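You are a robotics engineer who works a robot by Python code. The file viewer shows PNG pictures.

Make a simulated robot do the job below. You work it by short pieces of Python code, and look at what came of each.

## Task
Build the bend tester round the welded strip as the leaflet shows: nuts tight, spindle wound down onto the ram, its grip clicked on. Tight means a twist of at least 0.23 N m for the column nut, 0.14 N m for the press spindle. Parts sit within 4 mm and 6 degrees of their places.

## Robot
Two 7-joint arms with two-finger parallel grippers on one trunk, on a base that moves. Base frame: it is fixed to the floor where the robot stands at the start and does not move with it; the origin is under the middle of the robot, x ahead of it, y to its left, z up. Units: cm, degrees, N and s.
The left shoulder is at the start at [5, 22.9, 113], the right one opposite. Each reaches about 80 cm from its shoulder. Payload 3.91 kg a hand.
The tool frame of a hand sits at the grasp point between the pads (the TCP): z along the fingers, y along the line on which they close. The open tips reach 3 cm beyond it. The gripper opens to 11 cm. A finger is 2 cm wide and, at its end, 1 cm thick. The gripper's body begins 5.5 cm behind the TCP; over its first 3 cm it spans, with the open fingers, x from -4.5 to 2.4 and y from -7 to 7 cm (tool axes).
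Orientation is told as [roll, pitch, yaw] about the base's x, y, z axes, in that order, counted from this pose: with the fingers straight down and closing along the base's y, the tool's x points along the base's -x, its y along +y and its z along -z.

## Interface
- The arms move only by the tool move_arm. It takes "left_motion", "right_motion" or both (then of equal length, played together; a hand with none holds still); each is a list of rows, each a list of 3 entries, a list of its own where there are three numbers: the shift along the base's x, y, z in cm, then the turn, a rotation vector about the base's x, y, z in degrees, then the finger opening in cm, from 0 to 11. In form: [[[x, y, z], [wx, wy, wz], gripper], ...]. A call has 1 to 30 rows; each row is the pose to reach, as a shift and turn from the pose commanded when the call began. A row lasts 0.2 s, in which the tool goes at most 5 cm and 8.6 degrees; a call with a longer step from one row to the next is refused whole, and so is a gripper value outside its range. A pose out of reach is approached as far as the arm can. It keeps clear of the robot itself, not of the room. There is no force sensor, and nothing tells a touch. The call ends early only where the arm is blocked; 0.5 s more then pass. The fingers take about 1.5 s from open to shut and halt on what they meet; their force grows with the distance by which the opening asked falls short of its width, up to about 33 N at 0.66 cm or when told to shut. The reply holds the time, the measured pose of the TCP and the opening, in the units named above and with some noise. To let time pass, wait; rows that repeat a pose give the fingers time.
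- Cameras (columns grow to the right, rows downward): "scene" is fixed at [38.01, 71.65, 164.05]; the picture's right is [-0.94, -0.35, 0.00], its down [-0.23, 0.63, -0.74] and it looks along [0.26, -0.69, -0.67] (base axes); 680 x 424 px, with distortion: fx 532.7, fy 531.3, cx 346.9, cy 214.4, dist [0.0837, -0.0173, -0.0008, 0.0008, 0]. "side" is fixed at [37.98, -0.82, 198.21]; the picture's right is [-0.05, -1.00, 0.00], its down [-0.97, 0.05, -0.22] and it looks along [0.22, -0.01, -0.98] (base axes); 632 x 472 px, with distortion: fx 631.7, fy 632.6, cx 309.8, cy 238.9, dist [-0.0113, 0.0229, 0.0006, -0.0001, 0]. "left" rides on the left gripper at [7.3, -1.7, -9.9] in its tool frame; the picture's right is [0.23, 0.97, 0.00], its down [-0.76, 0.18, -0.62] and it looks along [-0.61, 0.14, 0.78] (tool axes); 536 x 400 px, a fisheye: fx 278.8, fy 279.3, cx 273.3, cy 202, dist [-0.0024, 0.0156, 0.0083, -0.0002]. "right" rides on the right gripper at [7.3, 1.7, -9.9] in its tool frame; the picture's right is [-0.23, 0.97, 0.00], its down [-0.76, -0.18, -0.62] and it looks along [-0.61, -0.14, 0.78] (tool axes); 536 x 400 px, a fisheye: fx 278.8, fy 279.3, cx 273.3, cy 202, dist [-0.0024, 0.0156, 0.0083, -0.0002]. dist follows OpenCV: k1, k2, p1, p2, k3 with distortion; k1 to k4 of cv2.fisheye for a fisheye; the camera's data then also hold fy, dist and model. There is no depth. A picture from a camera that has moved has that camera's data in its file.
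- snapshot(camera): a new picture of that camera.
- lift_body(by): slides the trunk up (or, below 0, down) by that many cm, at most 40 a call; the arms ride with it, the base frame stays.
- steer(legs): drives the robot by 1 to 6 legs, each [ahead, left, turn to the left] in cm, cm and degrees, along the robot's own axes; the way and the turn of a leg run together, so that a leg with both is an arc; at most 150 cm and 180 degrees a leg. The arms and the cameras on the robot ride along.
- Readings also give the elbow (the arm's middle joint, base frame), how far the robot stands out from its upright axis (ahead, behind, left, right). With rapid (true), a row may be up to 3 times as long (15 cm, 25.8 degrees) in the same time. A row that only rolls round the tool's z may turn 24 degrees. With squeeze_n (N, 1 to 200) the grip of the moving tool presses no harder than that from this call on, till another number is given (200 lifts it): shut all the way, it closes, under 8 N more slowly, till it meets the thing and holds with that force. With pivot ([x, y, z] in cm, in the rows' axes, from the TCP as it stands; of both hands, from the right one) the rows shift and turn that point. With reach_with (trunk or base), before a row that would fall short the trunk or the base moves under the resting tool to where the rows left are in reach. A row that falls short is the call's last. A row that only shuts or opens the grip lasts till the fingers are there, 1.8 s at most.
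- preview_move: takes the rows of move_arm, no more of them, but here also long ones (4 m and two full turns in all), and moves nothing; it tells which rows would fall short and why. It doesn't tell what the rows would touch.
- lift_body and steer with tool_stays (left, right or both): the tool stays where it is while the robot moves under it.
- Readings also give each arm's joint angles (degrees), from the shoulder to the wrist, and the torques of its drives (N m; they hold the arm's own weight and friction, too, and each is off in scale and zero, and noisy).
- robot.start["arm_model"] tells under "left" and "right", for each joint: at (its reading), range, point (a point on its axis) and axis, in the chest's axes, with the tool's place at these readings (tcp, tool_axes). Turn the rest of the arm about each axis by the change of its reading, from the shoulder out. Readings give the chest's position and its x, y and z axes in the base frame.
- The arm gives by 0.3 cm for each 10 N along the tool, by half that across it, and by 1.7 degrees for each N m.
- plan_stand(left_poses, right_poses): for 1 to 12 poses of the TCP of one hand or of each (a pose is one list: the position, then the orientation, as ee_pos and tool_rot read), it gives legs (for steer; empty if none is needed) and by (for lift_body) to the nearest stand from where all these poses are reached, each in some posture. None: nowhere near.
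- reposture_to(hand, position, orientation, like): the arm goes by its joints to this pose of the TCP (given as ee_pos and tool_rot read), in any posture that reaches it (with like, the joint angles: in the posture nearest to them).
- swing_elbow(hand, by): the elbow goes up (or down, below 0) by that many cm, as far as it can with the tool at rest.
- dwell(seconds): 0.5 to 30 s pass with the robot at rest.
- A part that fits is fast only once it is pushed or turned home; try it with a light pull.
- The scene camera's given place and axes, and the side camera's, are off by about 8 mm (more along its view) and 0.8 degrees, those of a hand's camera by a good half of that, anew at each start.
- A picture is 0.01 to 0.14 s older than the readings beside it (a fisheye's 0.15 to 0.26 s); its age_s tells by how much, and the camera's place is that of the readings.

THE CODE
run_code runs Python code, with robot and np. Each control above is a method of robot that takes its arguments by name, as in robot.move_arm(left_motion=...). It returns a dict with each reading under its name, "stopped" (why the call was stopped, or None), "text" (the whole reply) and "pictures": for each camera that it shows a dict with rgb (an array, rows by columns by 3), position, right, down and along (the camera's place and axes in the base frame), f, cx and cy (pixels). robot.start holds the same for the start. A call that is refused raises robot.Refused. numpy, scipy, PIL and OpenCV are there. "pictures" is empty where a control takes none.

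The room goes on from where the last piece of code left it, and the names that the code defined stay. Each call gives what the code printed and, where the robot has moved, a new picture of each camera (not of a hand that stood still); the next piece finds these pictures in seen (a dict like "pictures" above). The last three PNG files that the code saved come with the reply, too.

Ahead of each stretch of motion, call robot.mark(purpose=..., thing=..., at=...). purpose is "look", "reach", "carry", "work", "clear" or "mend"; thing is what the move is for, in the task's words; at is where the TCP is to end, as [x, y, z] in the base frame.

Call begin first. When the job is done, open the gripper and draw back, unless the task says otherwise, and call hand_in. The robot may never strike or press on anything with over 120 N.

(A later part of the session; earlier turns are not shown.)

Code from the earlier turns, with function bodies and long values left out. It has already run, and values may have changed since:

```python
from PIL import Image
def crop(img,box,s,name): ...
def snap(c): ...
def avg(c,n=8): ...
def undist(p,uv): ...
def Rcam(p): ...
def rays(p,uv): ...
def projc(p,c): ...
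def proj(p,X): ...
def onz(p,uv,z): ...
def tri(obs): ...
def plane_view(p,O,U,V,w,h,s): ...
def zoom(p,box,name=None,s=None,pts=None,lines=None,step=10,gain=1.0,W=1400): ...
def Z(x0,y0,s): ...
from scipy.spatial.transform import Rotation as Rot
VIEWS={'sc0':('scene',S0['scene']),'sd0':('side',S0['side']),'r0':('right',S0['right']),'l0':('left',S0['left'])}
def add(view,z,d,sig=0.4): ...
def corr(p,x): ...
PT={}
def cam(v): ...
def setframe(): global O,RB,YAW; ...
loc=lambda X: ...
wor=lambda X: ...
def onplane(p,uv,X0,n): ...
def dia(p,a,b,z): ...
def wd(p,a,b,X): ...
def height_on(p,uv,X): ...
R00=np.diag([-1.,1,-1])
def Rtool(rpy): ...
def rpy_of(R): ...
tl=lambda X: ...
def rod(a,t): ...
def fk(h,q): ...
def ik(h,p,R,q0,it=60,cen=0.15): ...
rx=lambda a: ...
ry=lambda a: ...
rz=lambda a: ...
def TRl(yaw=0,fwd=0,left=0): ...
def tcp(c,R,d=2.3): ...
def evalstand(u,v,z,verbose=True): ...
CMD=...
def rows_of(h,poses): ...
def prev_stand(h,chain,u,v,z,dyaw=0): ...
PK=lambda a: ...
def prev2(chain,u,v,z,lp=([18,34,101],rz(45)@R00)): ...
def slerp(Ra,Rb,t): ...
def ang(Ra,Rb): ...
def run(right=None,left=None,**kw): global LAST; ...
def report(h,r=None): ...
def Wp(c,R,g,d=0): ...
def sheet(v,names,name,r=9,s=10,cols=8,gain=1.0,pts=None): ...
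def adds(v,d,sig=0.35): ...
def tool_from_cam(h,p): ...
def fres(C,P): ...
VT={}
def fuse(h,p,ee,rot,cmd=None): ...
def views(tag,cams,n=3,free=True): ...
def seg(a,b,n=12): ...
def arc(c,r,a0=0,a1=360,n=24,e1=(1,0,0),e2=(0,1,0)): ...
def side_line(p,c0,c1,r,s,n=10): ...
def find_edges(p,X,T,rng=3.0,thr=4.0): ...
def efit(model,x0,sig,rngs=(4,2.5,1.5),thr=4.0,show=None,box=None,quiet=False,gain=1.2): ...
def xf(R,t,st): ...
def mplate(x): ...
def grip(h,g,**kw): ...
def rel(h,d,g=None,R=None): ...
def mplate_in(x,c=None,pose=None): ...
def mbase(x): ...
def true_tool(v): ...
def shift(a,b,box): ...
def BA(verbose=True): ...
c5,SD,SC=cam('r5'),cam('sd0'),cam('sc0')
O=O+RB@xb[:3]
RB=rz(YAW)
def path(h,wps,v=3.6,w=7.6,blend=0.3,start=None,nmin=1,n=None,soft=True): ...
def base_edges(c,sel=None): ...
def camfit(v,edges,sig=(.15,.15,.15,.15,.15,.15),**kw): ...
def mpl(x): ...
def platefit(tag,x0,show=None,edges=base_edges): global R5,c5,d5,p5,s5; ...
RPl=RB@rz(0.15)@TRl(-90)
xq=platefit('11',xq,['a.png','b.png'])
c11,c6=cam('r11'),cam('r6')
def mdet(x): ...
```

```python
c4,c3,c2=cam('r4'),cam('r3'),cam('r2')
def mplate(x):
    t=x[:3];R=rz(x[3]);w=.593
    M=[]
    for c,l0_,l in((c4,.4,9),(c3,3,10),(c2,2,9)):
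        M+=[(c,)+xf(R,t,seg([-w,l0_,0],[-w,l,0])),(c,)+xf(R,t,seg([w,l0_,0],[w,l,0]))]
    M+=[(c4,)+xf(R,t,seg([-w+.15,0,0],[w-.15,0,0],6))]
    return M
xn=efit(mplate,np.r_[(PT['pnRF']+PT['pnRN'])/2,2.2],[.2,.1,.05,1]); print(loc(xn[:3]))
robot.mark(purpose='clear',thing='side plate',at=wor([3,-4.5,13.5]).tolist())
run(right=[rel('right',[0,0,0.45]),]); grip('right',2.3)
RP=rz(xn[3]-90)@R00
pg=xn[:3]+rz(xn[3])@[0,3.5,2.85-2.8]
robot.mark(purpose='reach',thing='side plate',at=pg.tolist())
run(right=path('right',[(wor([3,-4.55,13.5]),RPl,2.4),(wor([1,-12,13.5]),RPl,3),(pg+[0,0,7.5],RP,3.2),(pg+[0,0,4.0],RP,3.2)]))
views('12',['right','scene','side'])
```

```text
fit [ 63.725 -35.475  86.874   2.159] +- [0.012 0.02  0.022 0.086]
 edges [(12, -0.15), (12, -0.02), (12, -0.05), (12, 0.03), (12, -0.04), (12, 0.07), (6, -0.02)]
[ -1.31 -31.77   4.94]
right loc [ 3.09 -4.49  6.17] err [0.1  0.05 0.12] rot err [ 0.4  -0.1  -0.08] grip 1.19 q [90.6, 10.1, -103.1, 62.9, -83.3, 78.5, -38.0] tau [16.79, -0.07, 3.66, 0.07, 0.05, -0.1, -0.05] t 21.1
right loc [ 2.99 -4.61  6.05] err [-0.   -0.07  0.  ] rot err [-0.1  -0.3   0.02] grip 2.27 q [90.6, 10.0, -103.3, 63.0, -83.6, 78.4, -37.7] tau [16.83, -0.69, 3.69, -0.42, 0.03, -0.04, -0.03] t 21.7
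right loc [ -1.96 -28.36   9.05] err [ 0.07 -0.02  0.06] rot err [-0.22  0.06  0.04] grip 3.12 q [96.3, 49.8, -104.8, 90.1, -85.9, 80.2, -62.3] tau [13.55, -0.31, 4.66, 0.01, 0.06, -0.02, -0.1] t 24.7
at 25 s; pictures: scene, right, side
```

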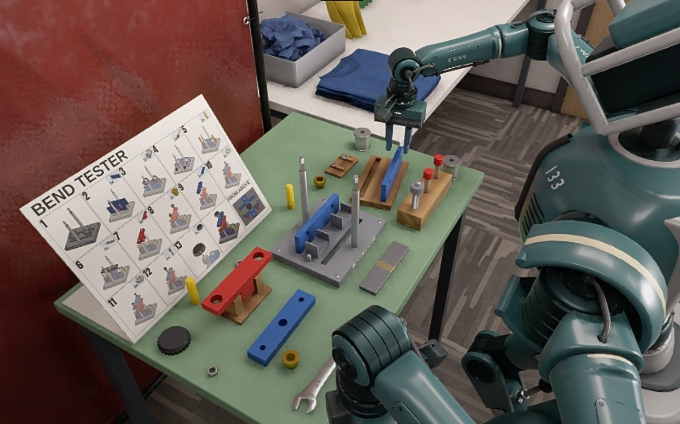

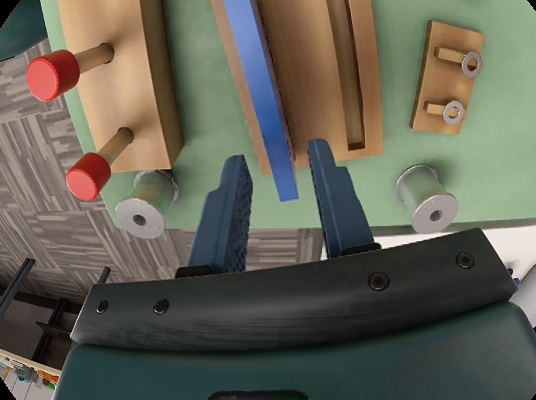

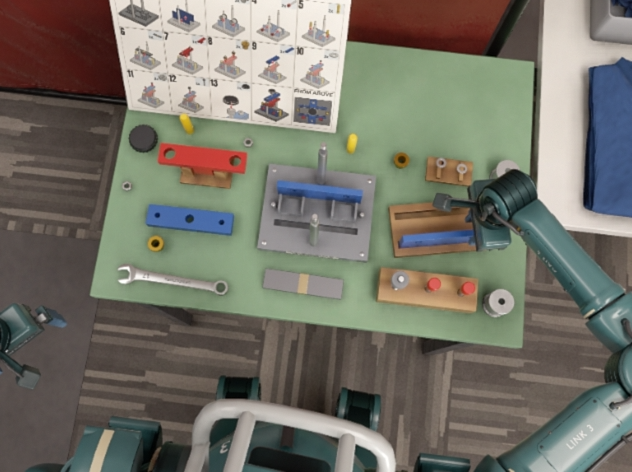

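```python
sheet('r12','rolN rolF wash1 wash2 pin1 pin2 pnRF pnRN'.split(),'a.png',s=4)
c12=cam('r12')
def mplate(x):
    t=x[:3];R=rz(x[3]);w=.593;c=c12
    return [(c,)+xf(R,t,seg([-w,.4,0],[-w,10,0])),(c,)+xf(R,t,seg([w,.4,0],[w,10,0])),(c,)+xf(R,t,seg([-w+.15,0,0],[w-.15,0,0],6))]
x=efit(mplate,xn,[.2,.2,.03,1]); print(x-xn)
RP=rz(x[3]-90)@R00
pg=x[:3]+rz(x[3])@[0,3.55,2.85-2.8]-(VT['r12'][0]-CMD['right'][0])
run(right=path('right',[(pg,RP,3.0)],v=2))
views('13',['right'])
grip('right',0)
robot.mark(purpose='carry',thing='side plate',at=wor([-3.1,-4.5,5]).tolist())
run(right=path('right',[rel('right',[0,0,7.5])],v=1.5))
views('14',['right','scene','side'])
p4,R4=true_tool('r13'); c4=cam('r13'); x=efit(mplate_in,[-3.55,0,0.05,0,0,0],[.1,.1,.05,.3,.1,1])
p4,R4=true_tool('r14'); c4=cam('r14'); x=efit(mplate_in,x,[.05,.1,.05,.3,2,1],show=['b.png'])
```

```text
fit [ 63.733 -35.509  86.87    2.44 ] +- [0.011 0.027 0.029 0.093]
 edges [(12, -0.04), (12, 0.09), (6, -0.02)]
[ 0.01 -0.03 -0.    0.28]
right loc [ -2.04 -28.31   4.96] err [ 0.06 -0.01 -0.01] rot err [-0.24  0.15 -0.14] grip 3.01 q [91.9, 49.0, -105.9, 89.0, -88.4, 75.8, -62.2] tau [13.0, -0.67, 4.52, 0.29, 0.02, -0.06, 0.0] t 26.1
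right loc [ -2.03 -28.3    4.95] err [ 0.07  0.   -0.02] rot err [-0.22  0.06 -0.24] grip 1.21 q [91.9, 49.0, -105.9, 89.0, -88.5, 75.8, -62.1] tau [13.14, 0.0, 4.59, 0.26, 0.14, -0.05, -0.08] t 26.9
right loc [ -2.01 -28.55  12.33] err [ 0.09 -0.25 -0.14] rot err [ 0.22 -0.06 -0.14] grip 1.21 q [98.6, 50.6, -101.9, 90.8, -84.6, 84.5, -62.5] tau [14.87, -0.83, 5.78, -0.39, 0.29, -0.06, -0.08] t 28.8
fit [-3.463 -0.004  0.111 -0.015 -0.018 -0.197] +- [0.065 0.012 0.058 0.298 0.101 0.078]
 edges [(12, -0.03), (12, -0.03), (6, 0.06)]
fit [-3.459 -0.012  0.116  0.008 -0.395 -0.125] +- [0.038 0.012 0.035 0.301 0.599 0.124]
 edges [(12, -0.0), (9, 0.06), (4, -0.05)]
zoom None origin 205 25 scale 3
at 29 s; pictures: scene, right, side, a.png, b.png
```

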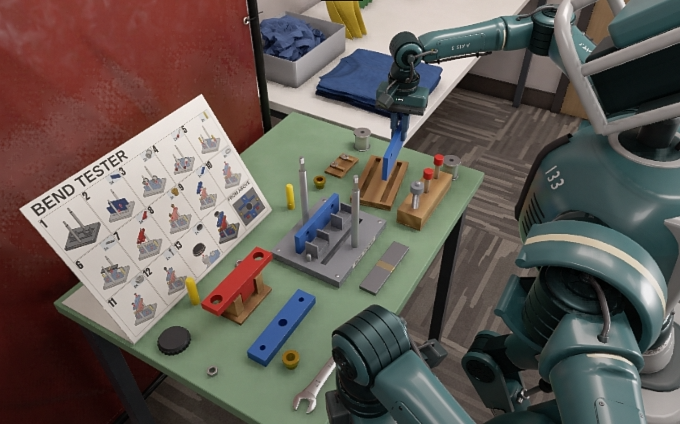

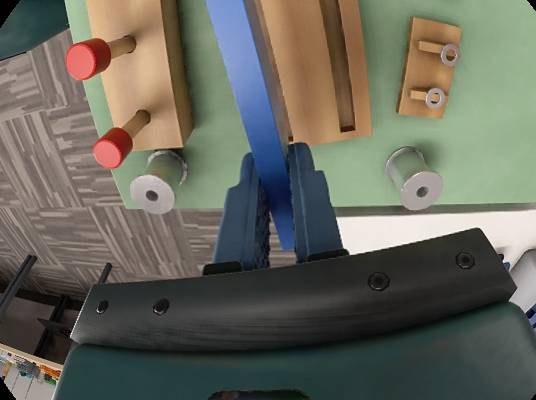

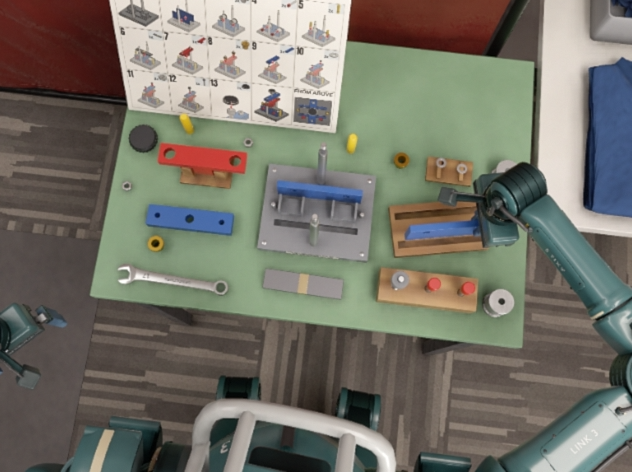

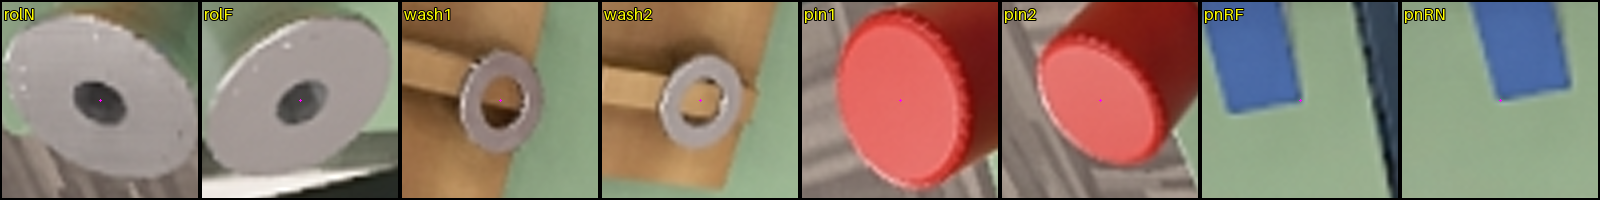

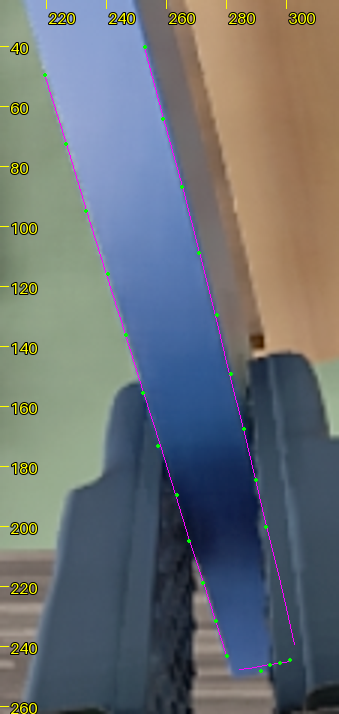

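```python
adds('r12',dict(rolN=(99,103),rolF=(301,102),wash1=(502,102),wash2=(702,101),pin1=(900,105),pin2=(1098,104)),0.3)
p5,R5=true_tool('r14'); c5,s5,d5=cam('r14'),cam('sc14'),cam('sd14')
xq=efit(mpl,[-3.5,0,0.0,0,-1.5,0,6.3],[.15,.05,.15,.5,3,1,.03],show=['a.png','b.png'],thr=8)
Rp=R5@Rot.from_rotvec(np.radians(xq[3:6])).as_matrix(); t=p5+R5@xq[:3]
print(loc(np.array([[0,0,0],[16,0,0],[0,0,6.3],[16,0,6.3]])@Rp.T+t))
i1=zoom(VIEWS['r13'][1],(265,225,315,265),s=12);i2=zoom(VIEWS['r14'][1],(265,225,315,265),s=12)
im=Image.new('RGB',(1200,480)); im.paste(i1,(0,0)); im.paste(i2,(600,0)); im.save('c.png')
```

```text
fit [-3.536 -0.014  0.028 -0.049  0.032  0.043  6.298] +- [0.036 0.018 0.034 0.102 0.189 0.106 0.03 ]
 edges [(10, -0.49), (10, 0.42), (4, 0.0), (8, 0.04), (9, 0.02), (3, 0.14), (10, -0.18), (10, 0.03), (3, 0.0), (10, -0.09)]
zoom None origin 205 16 scale 3
zoom None origin 367 120 scale 13
[[ -1.32 -31.92  12.33]
 [ -4.61 -16.26  12.39]
 [ -1.3  -31.9    6.03]
 [ -4.6  -16.24   6.09]]
zoom None origin 265 225 scale 12
zoom None origin 265 225 scale 12
at 29 s; pictures: a.png, b.png, c.png
```

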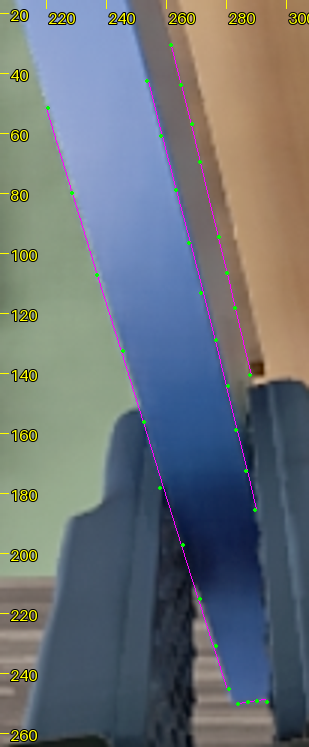

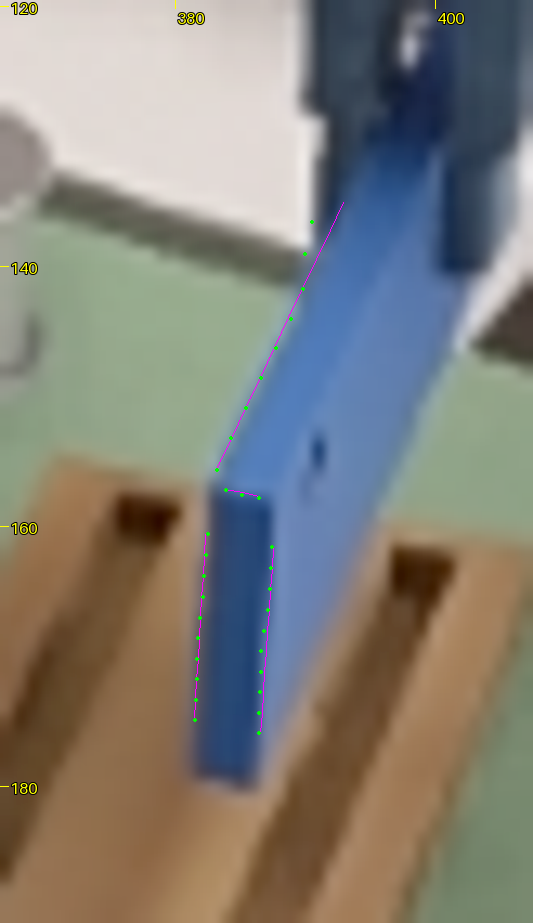

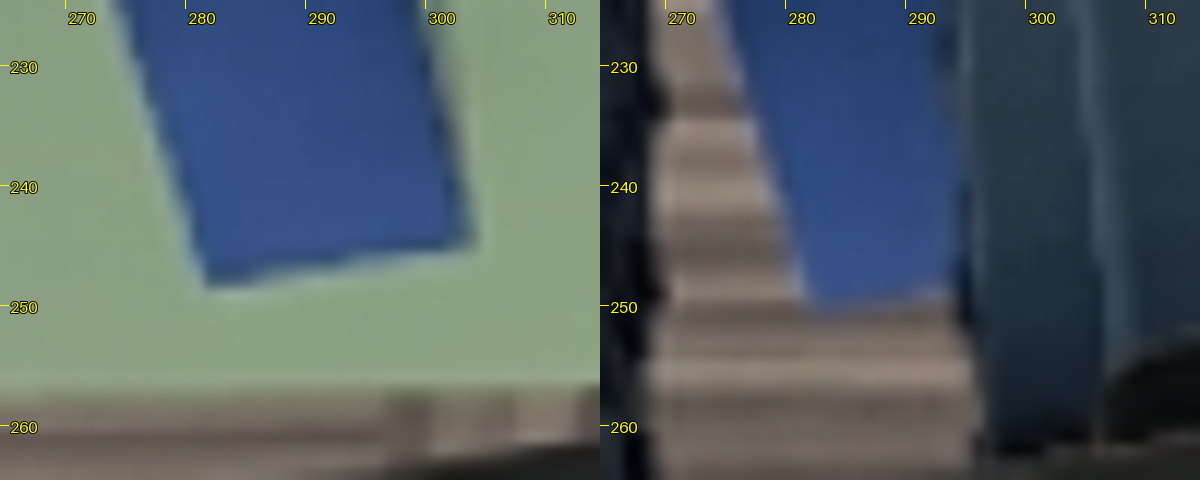

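```python
RPl=RB@rz(0.1)@TRl(-90)
run(right=path('right',[(wor([-3.0,-14,12.4]),RPl,0),(wor([-3.12,-4.46,12.2]),RPl,0),(wor([-3.12,-4.46,7.4]),RPl,0)],v=2.4,blend=.3))
views('15',['right','scene','side'])
def base_edges2(c):
    a,b,s0,s1,sl=8.5,10.5,2.48,3.745,8.04
    E=[((4.5,-b,0),(a-.3,-b,0)),((-a+.3,-b,0),(-6.5,-b,0)),((-a,-b+.3,0),(-a,-5,0)),((a,-b+.5,0),(a,-5,0)),((2.5,-7.5,4.92),(2.5,2.5,4.92)),((3.7,-7.5,4.92),(3.7,2.5,4.92)),((-1,-3,3.66),(1.2,-3,3.66)),((-1,-2.65,3.66),(1.2,-2.65,3.66)),((-1,2.65,3.66),(1.2,2.65,3.66)),((-1,3,3.66),(1.2,3,3.66)),((2.7,-8,4.92),(3.5,-8,4.92))]
    return [(c,)+xf(RB,O,seg(p,q,8)) for p,q in E]
p5,R5=camfit('r15',base_edges2,show=['c.png'])
xq=platefit('15',xq,['a.png','b.png'],edges=base_edges2)
```

```text
right loc [-2.99 -4.48  7.37] err [ 0.13 -0.02 -0.03] rot err [-0.1   0.1   0.27] grip 1.21 q [93.3, 16.8, -103.1, 82.6, -85.2, 78.5, -25.4] tau [16.48, -0.2, 5.42, -0.08, 0.13, -0.17, -0.02] t 32.1
fit [ 0.031  0.064 -0.076  0.084  0.049  0.086] +- [0.022 0.034 0.013 0.12  0.066 0.084]
 edges [(5, -0.16), (0, None), (7, 0.11), (8, -0.09), (8, -0.04), (8, 0.04), (8, -0.25), (8, 0.52), (8, -0.26), (4, 0.47), (8, 0.13)]
zoom None origin 188 0 scale 4
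r15 tool loc [-2.99 -4.5   7.45] vs cmd [ 0.13 -0.04  0.05] rot [-0.08 -0.06  0.2 ]
fit [ 0.031  0.064 -0.076  0.084  0.049  0.086] +- [0.022 0.034 0.013 0.12  0.066 0.084]
 edges [(5, -0.16), (0, None), (7, 0.11), (8, -0.09), (8, -0.04), (8, 0.04), (8, -0.25), (8, 0.52), (8, -0.26), (4, 0.47), (8, 0.13)]
r15 tool loc [-2.99 -4.5   7.45] vs cmd [ 0.13 -0.04  0.05] rot [-0.08 -0.06  0.2 ]
fit [-3.616 -0.041  0.086 -0.908 -0.525  0.077  6.3  ] +- [0.028 0.014 0.029 0.101 0.187 0.089 0.03 ]
 edges [(9, -0.12), (10, 0.25), (4, 0.04), (10, -0.09), (10, -0.04), (3, -0.05), (10, 0.04), (10, 0.08), (3, 0.07), (10, -0.1)]
zoom None origin 206 18 scale 3
zoom None origin 304 196 scale 12
[[-3.02 -8.11  7.37]
 [-3.08  7.89  7.2 ]
 [-2.91 -8.18  1.07]
 [-2.97  7.82  0.9 ]]
at 32 s; pictures: scene, right, side, c.png, a.png, b.png
```

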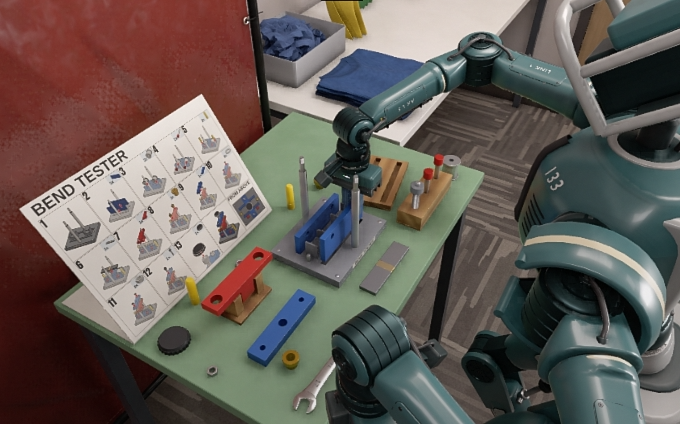

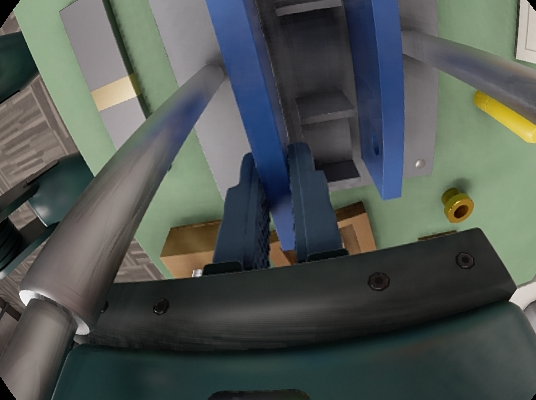

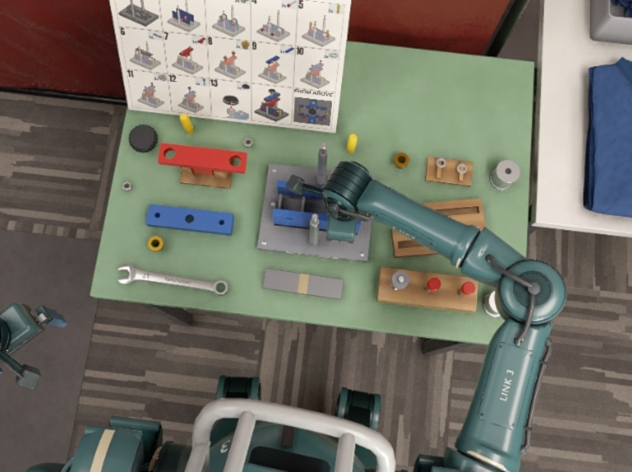

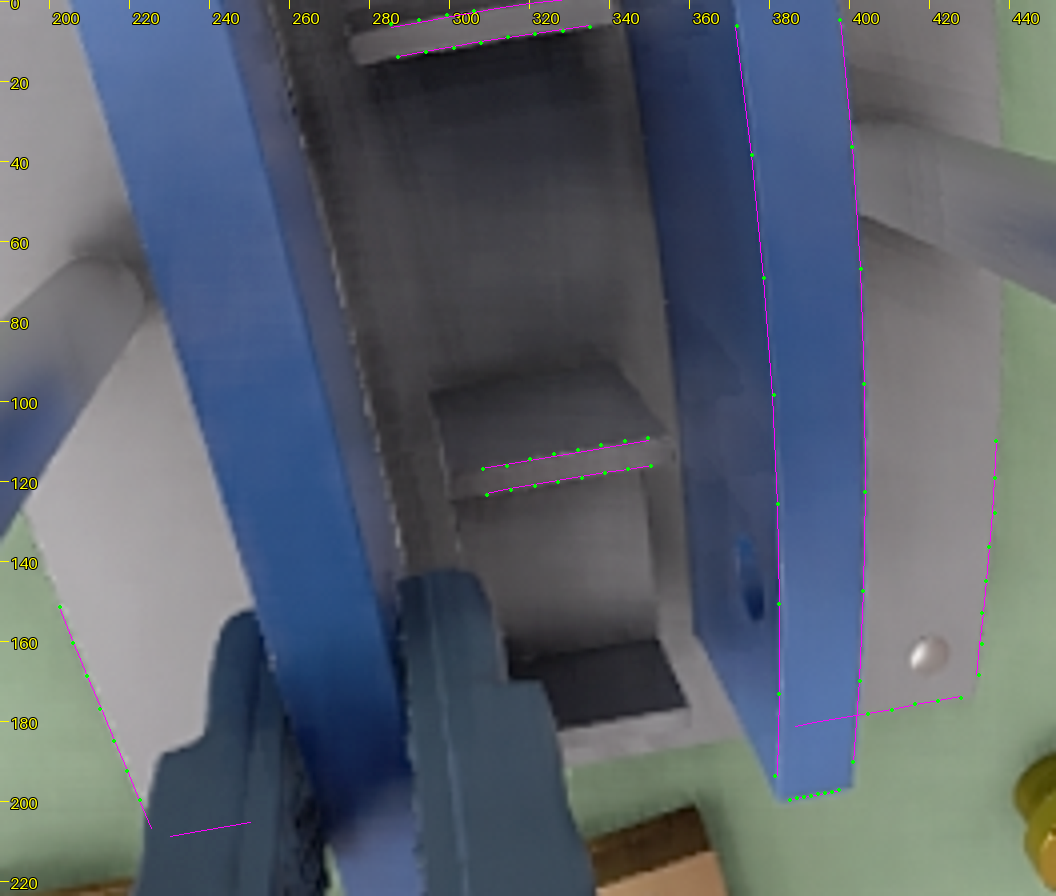

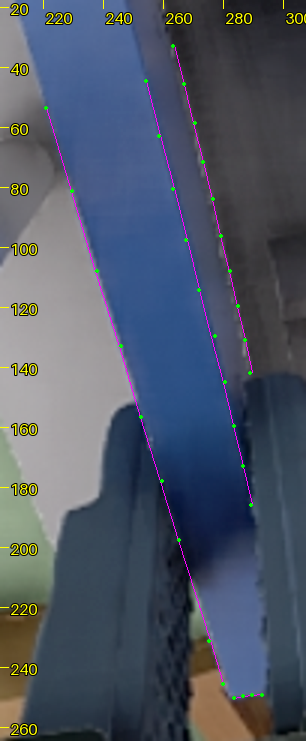

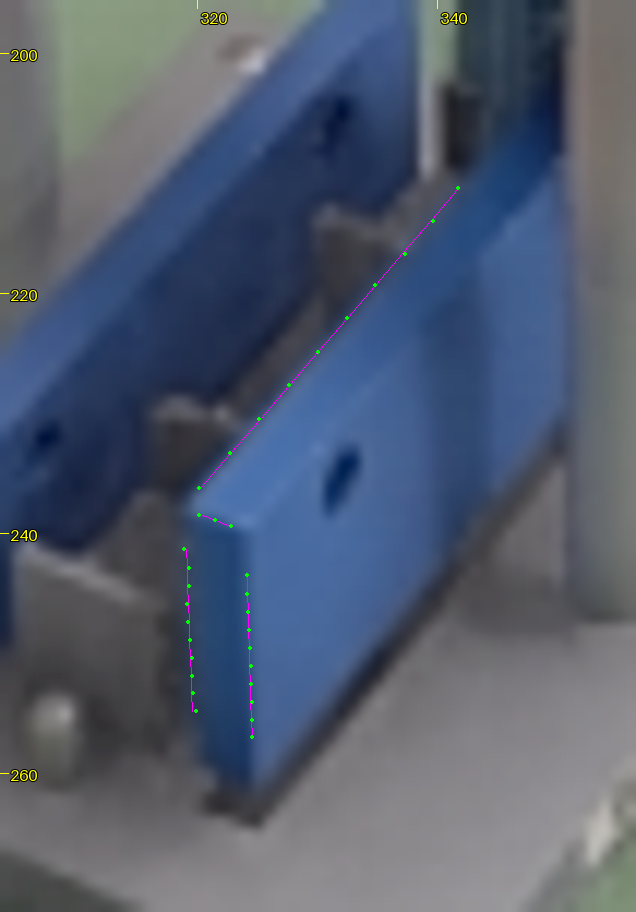

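```python
mpl0=mpl
def mpl(x):
    M=mpl0(x); del M[3]
    Rp=R5@Rot.from_rotvec(np.radians(x[3:6])).as_matrix(); t=p5+R5@x[:3]
    return M+[(s5,)+xf(Rp,t,seg([6,-.595,x[6]],[15.5,-.595,x[6]]))]
xq=efit(mpl,[-3.54,0,0.03,0,0,0,6.3],[.1,.02,.1,.15,2,.3,.02])
Rp=R5@Rot.from_rotvec(np.radians(xq[3:6])).as_matrix(); t=p5+R5@xq[:3]
cs=loc(np.array([[0,0,0],[16,0,0],[0,0,6.3],[16,0,6.3]])@Rp.T+t); print(cs)
```

```text
fit [-3.586 -0.039  0.066 -0.033 -0.542  0.091  6.302] +- [0.027 0.014 0.027 0.14  0.176 0.089 0.019]
 edges [(10, -0.18), (10, 0.31), (4, 0.01), (10, -0.0), (3, -0.11), (10, -0.04), (10, -0.08), (3, -0.1), (10, -0.06), (12, 0.06)]
[[-3.01 -8.08  7.39]
 [-3.07  7.92  7.21]
 [-3.   -8.15  1.09]
 [-3.06  7.85  0.92]]
at 32 s; pictures: none, as the robot has not moved
```

```python
RPl=RB@rz(-0.1)@rx(0.55)@TRl(-90)
run(right=path('right',[(wor([-3.22,-4.385,6.8]),RPl,0),(wor([-3.22,-4.385,6.0]),RPl,0)],v=0.35,blend=.1))
views('16',['right','scene','side'],free=False)
def base_edges2(c):
    a,b,s0,s1,sl=8.5,10.5,2.48,3.745,8.04
    E=[((6.5,-b,0),(a-.3,-b,0)),((-a,-b+.9,0),(-a,-6,0)),((a,-b+.5,0),(a,-5,0)),((2.5,-7.5,4.92),(2.5,2.5,4.92)),((3.7,-7.5,4.92),(3.7,2.5,4.92)),((-.5,-3,3.66),(1.2,-3,3.66)),((-.5,-2.65,3.66),(1.2,-2.65,3.66)),((-1,2.65,3.66),(1.2,2.65,3.66)),((-1,3,3.66),(1.2,3,3.66)),((2.7,-8,4.92),(3.5,-8,4.92))]
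    return [(c,)+xf(RB,O,seg(p,q,8)) for p,q in E]
def platefit(tag,x0,show=None,edges=base_edges2):
    global p5,R5,c5,s5,d5
    p5,R5=camfit('r'+tag,edges)
    c5,s5,d5=cam('r'+tag),cam('sc'+tag),cam('sd'+tag)
    xq=efit(mpl,x0,[.1,.02,.1,.15,2,.3,.02],show=show)
    Rp=R5@Rot.from_rotvec(np.radians(xq[3:6])).as_matrix(); t=p5+R5@xq[:3]
    print(loc(np.array([[0,0,0],[16,0,0],[0,0,6.3],[16,0,6.3]])@Rp.T+t)); return xq
xq=platefit('16',xq,['a.png','b.png'])
```

```text
right loc [-3.15 -4.43  6.5 ] err [ 0.07 -0.05  0.5 ] rot err [-0.55  0.   -0.03] grip 1.21 q [92.3, 16.7, -103.5, 82.5, -86.1, 77.5, -24.6] tau [12.05, -0.22, 2.98, -0.14, -0.01, -0.41, -0.07] t 33.8
fit [-0.016  0.005  0.06   0.157  0.084  0.073] +- [0.021 0.032 0.012 0.122 0.064 0.079]
 edges [(8, -0.03), (7, 0.19), (8, 0.02), (8, 0.01), (8, -0.09), (8, -0.22), (8, 0.34), (8, -0.32), (5, 0.52), (8, 0.08)]
r16 tool loc [-3.12 -4.41  6.4 ] vs cmd [ 0.1  -0.02  0.4 ] rot [-0.42 -0.18  0.03]
fit [-3.585 -0.037  0.075  0.034 -0.085  0.143  6.314] +- [0.026 0.012 0.027 0.158 0.188 0.09  0.025]
 edges [(9, -0.33), (10, 0.47), (4, -0.05), (10, -0.18), (3, -0.08), (10, -0.08), (10, -0.03), (3, 0.05), (10, -0.04), (12, 0.3)]
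zoom None origin 206 29 scale 3
zoom None origin 304 200 scale 11
[[-3.16 -7.99  6.32]
 [-3.1   8.01  6.33]
 [-3.15 -7.99  0.02]
 [-3.09  8.01  0.03]]
at 34 s; pictures: scene, right, side, a.png, b.png
```

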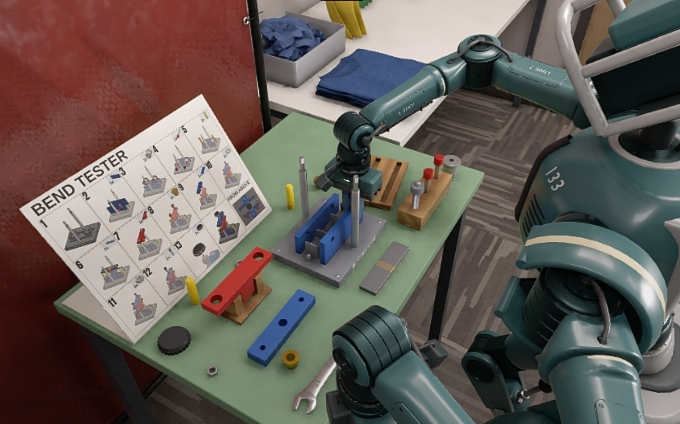

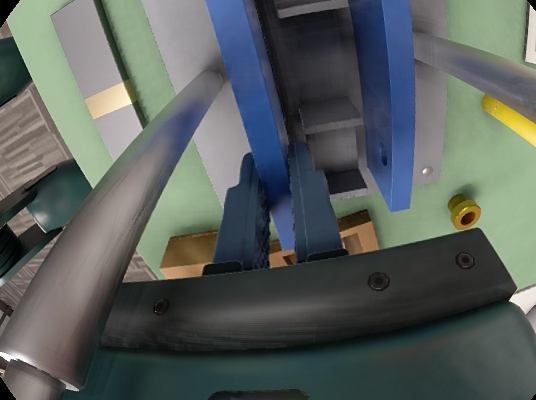

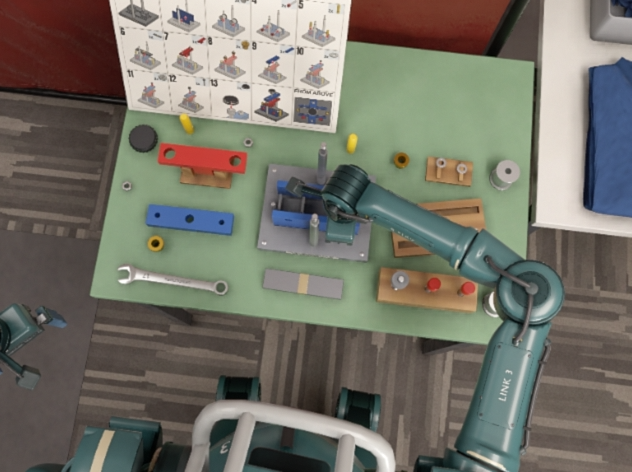

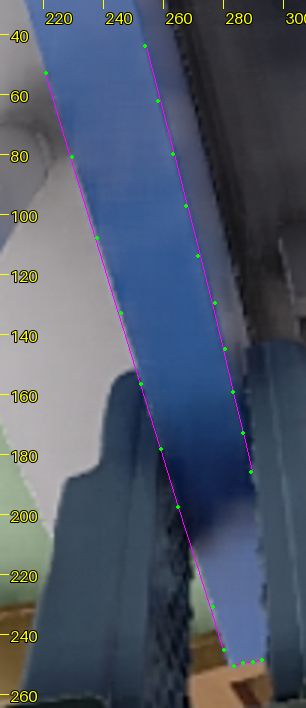

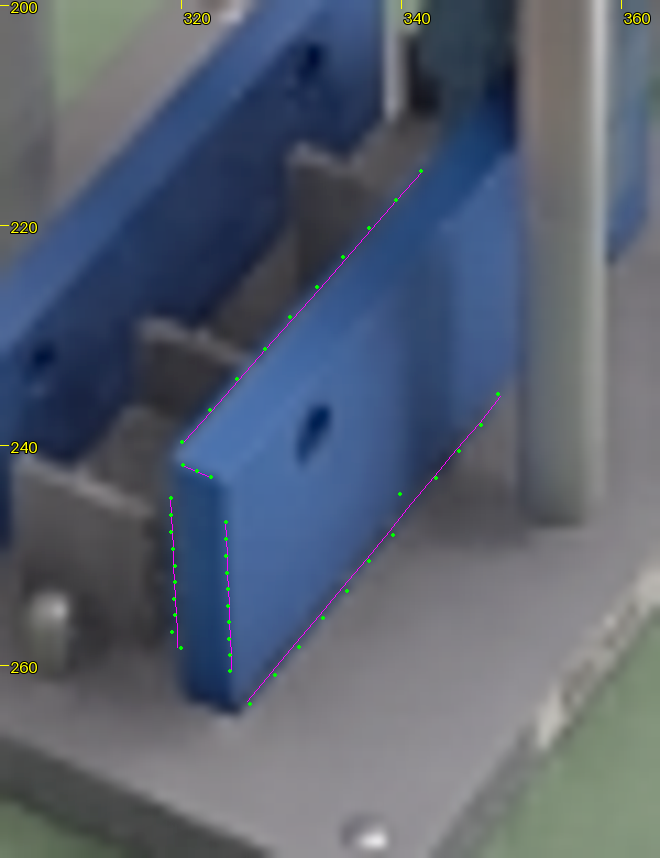

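```python
def Rw(y,t=0.25): return RB@rz(y)@rx(t)@TRl(-90)
rows=[(wor([-3.21,-4.39,6.28]),Rw(0.05),0),(wor([-3.16,-4.45,6.28]),Rw(0.1),0),(wor([-3.24,-4.48,6.26]),Rw(0.15),0),(wor([-3.30,-4.42,6.24]),Rw(0.1),0),(wor([-3.26,-4.34,6.22]),Rw(0.05),0),(wor([-3.18,-4.34,6.2]),Rw(0.1),0),(wor([-3.21,-4.40,6.1]),Rw(0.1),0),(wor([-3.21,-4.40,6.05]),Rw(0.1),0)]
run(right=rows)
views('17',['right','scene','side'],free=False)
xq=platefit('17',xq,['a.png','b.png'])
```

```text
right loc [-3.15 -4.48  6.5 ] err [ 0.06 -0.08  0.45] rot err [-0.25  0.   -0.23] grip 1.21 q [92.3, 16.8, -103.5, 82.6, -86.1, 77.5, -24.6] tau [11.03, -0.44, 2.6, -0.46, -0.1, -0.34, -0.11] t 35.6
fit [-0.03   0.032  0.063  0.266  0.094  0.09 ] +- [0.022 0.036 0.013 0.137 0.066 0.081]
 edges [(8, 0.03), (8, 0.15), (8, 0.01), (8, -0.0), (8, -0.05), (8, -0.19), (8, 0.56), (8, -0.38), (4, 0.51), (8, 0.02)]
r17 tool loc [-3.14 -4.46  6.4 ] vs cmd [ 0.07 -0.06  0.35] rot [-0.02 -0.23 -0.17]
fit [-3.581 -0.046  0.069  0.085 -0.151  0.218  6.326] +- [0.026 0.013 0.027 0.149 0.181 0.09  0.024]
 edges [(10, -0.22), (10, 0.55), (4, -0.05), (10, -0.18), (3, -0.08), (10, -0.05), (10, -0.12), (3, -0.1), (10, -0.04), (12, 0.3)]
zoom None origin 206 29 scale 3
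zoom None origin 304 200 scale 11
[[-3.19 -8.04  6.32]
 [-3.11  7.96  6.34]
 [-3.17 -8.03  0.02]
 [-3.09  7.97  0.04]]
at 36 s; pictures: scene, side, a.png, b.png
```

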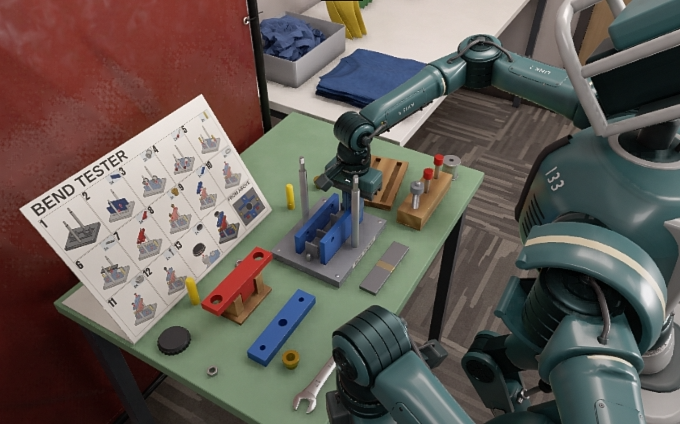

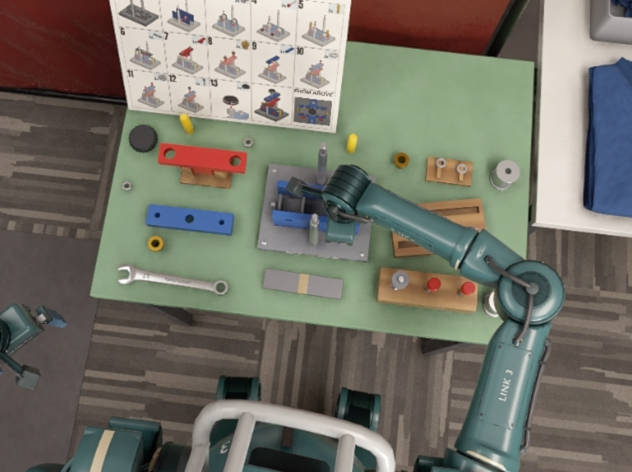

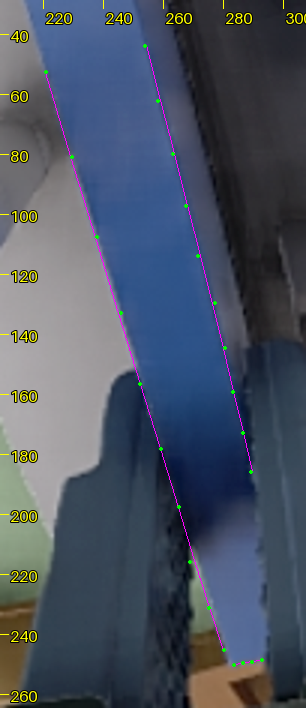

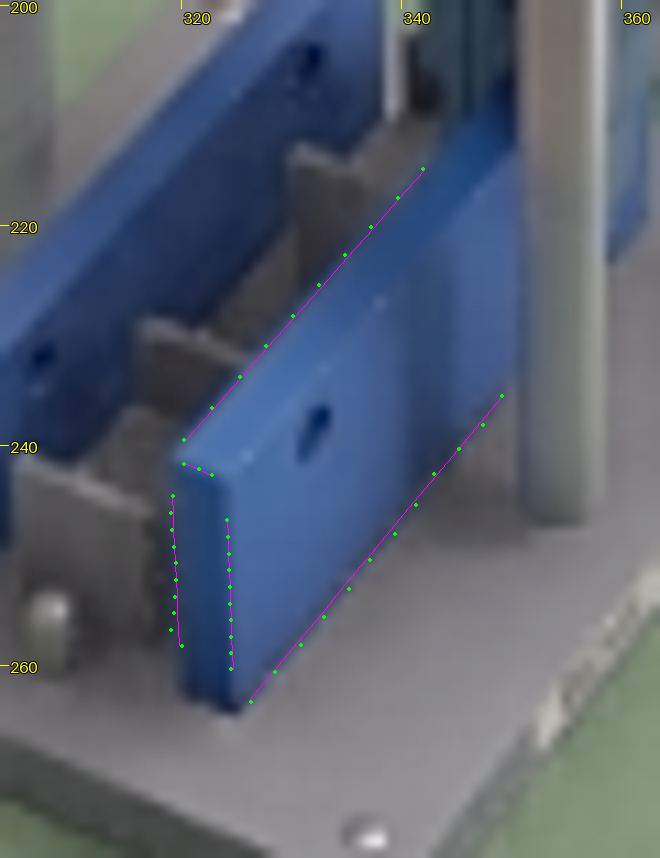

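```python
c=cam('r17'); c=dict(c,rgb=avg('right',8)['rgb'])
zoom(c,(235,0,320,160),'a.png',s=8,gain=1.8,pts=proj(c,wor([[-2.48,v,0] for v in(-3,-1,1,2.5)])))
c=cam('sc17'); c=dict(c,rgb=avg('scene',8)['rgb'])
i1=zoom(c,(312,210,367,270),s=14,gain=1.3); i2=zoom(SC,(312,210,367,270),s=14,gain=1.3)
im=Image.new('RGB',(1540,840)); im.paste(i1,(0,0)); im.paste(i2,(770,0)); im.save('b.png')
c=cam('sd17'); c=dict(c,rgb=avg('side',8)['rgb'])
i1=zoom(c,(265,203,365,243),s=14,gain=1.3); i2=zoom(SD,(265,203,365,243),s=14,gain=1.3)
im=Image.new('RGB',(1400,1120)); im.paste(i1,(0,0)); im.paste(i2,(0,560)); im.save('c.png')
```

```text
zoom a.png origin 235 0 scale 8
zoom None origin 312 210 scale 14
zoom None origin 312 210 scale 14
zoom None origin 265 203 scale 14
zoom None origin 265 203 scale 14
at 36 s; pictures: a.png, b.png, c.png
```

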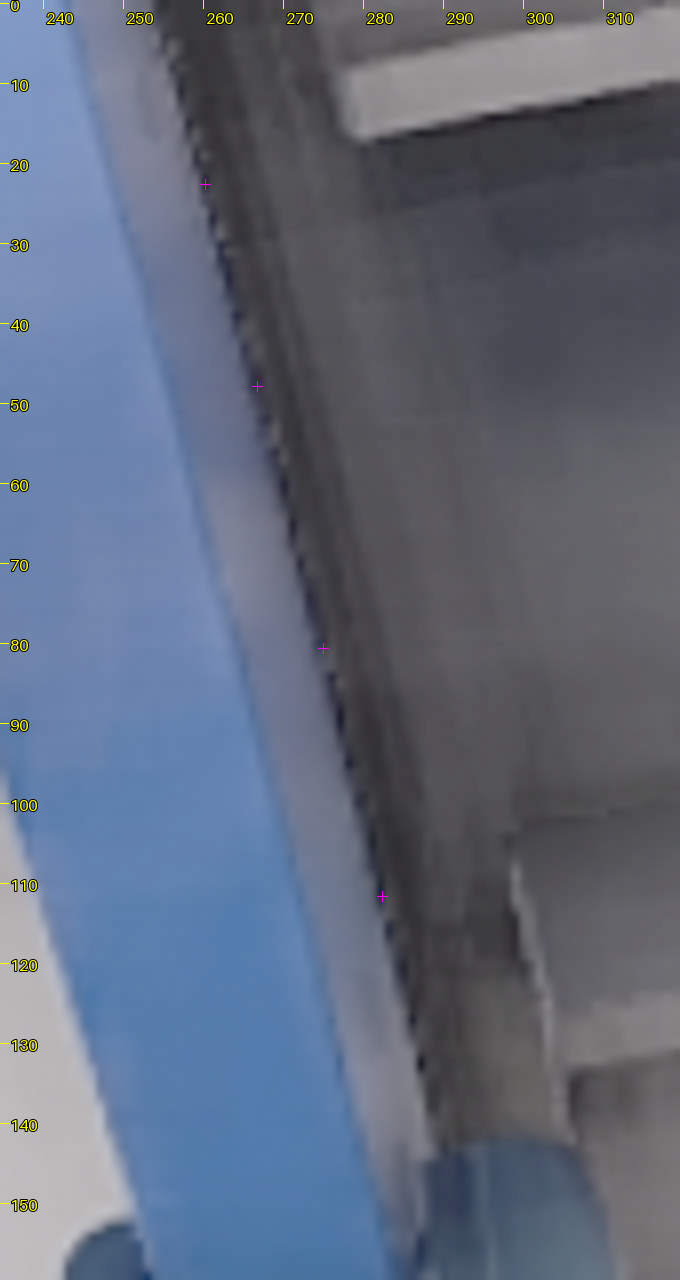

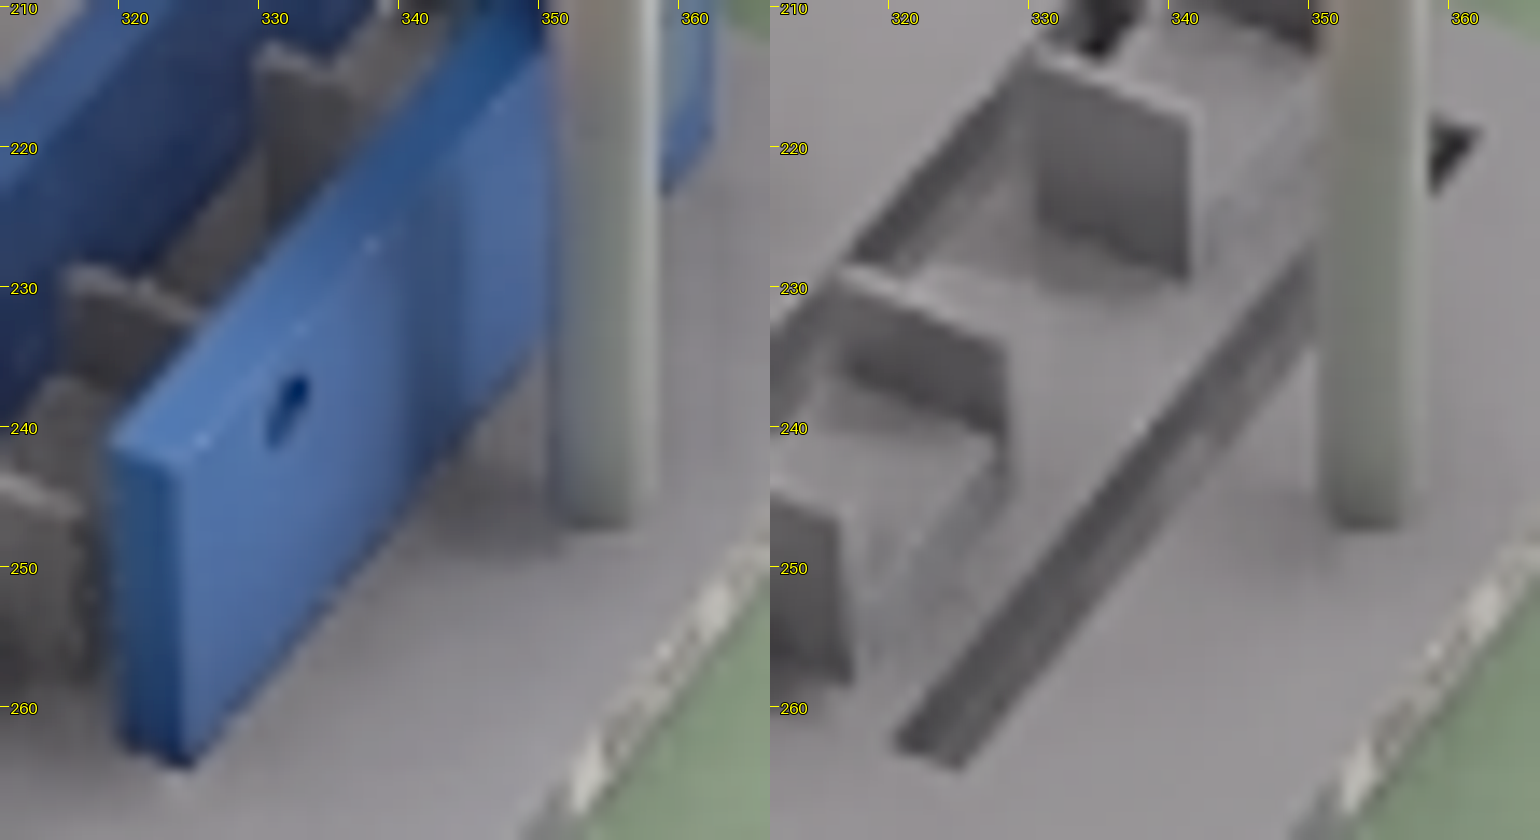

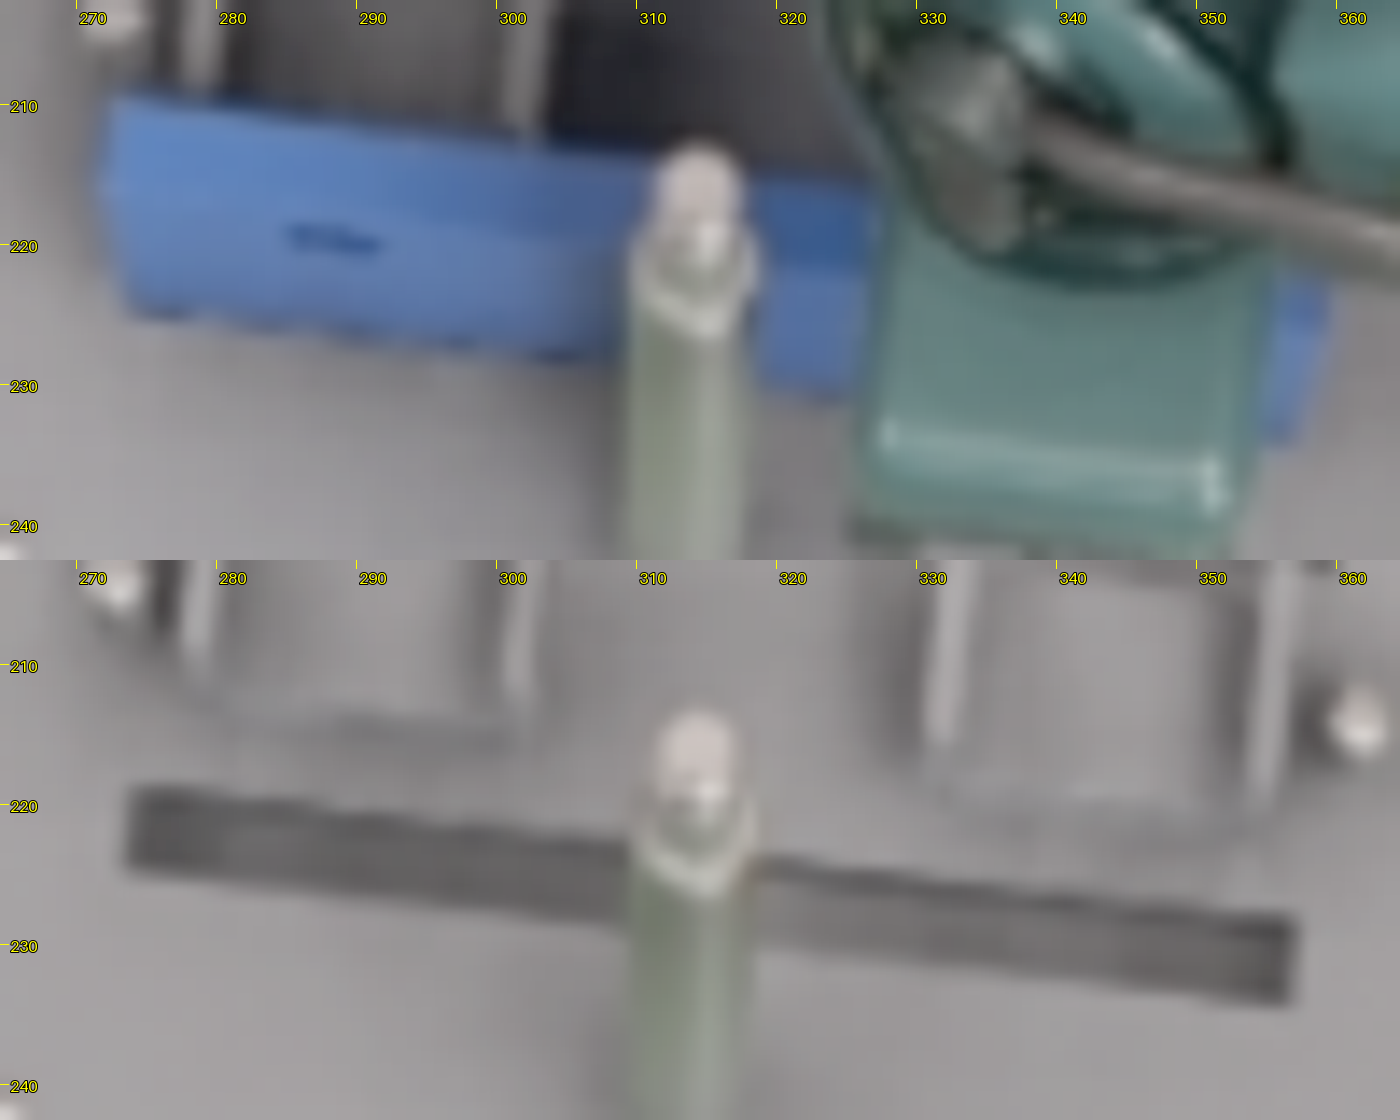

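```python
rows=[(wor([-3.21,-4.40,6.45]),Rw(0.15),0),(wor([-3.19,-4.38,6.6]),Rw(0.22),0),(wor([-3.19,-4.38,6.52]),Rw(0.22),0),(wor([-3.19,-4.38,6.35]),Rw(0.2),0),(wor([-3.19,-4.38,6.15]),Rw(0.2),0),(wor([-3.19,-4.38,6.1]),Rw(0.2),0)]
run(right=rows)
views('18',['right','scene','side'],free=False)
xq=platefit('18',xq)
c=cam('r18')
zoom(c,(235,0,320,160),'a.png',s=6,gain=1.8)
zoom(cam('sd18'),(265,203,365,243),'b.png',s=14,gain=1.3)
```

```text
right loc [-3.11 -4.48  6.26] err [ 0.08 -0.1   0.16] rot err [ 0.75 -0.1  -0.23] grip 1.21 q [93.1, 17.0, -104.6, 82.9, -84.9, 75.9, -25.0] tau [14.26, 0.0, 4.5, 0.01, -0.14, -0.13, -0.07] t 36.9
fit [ 0.028  0.006  0.028 -0.024  0.037  0.101] +- [0.019 0.027 0.012 0.102 0.06  0.081]
 edges [(8, 0.03), (8, 0.05), (8, -0.08), (8, -0.01), (8, -0.07), (8, -0.33), (8, 0.42), (8, -0.29), (5, 0.56), (8, 0.06)]
r18 tool loc [-3.1  -4.45  6.23] vs cmd [ 0.09 -0.07  0.13] rot [ 0.71 -0.21 -0.33]
fit [-3.572 -0.043  0.065  0.1   -0.104  0.14   6.333] +- [0.026 0.013 0.028 0.14  0.187 0.091 0.021]
 edges [(10, -0.38), (10, 0.32), (4, -0.02), (10, -0.14), (3, -0.04), (10, -0.08), (10, -0.05), (3, -0.11), (10, -0.04), (12, 0.26)]
[[-3.15 -8.02  6.11]
 [-3.08  7.98  6.35]
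 [-3.14 -7.92 -0.19]
 [-3.07  8.07  0.05]]
zoom a.png origin 235 0 scale 6
zoom b.png origin 265 203 scale 14
at 37 s; pictures: scene, side, a.png, b.png
```

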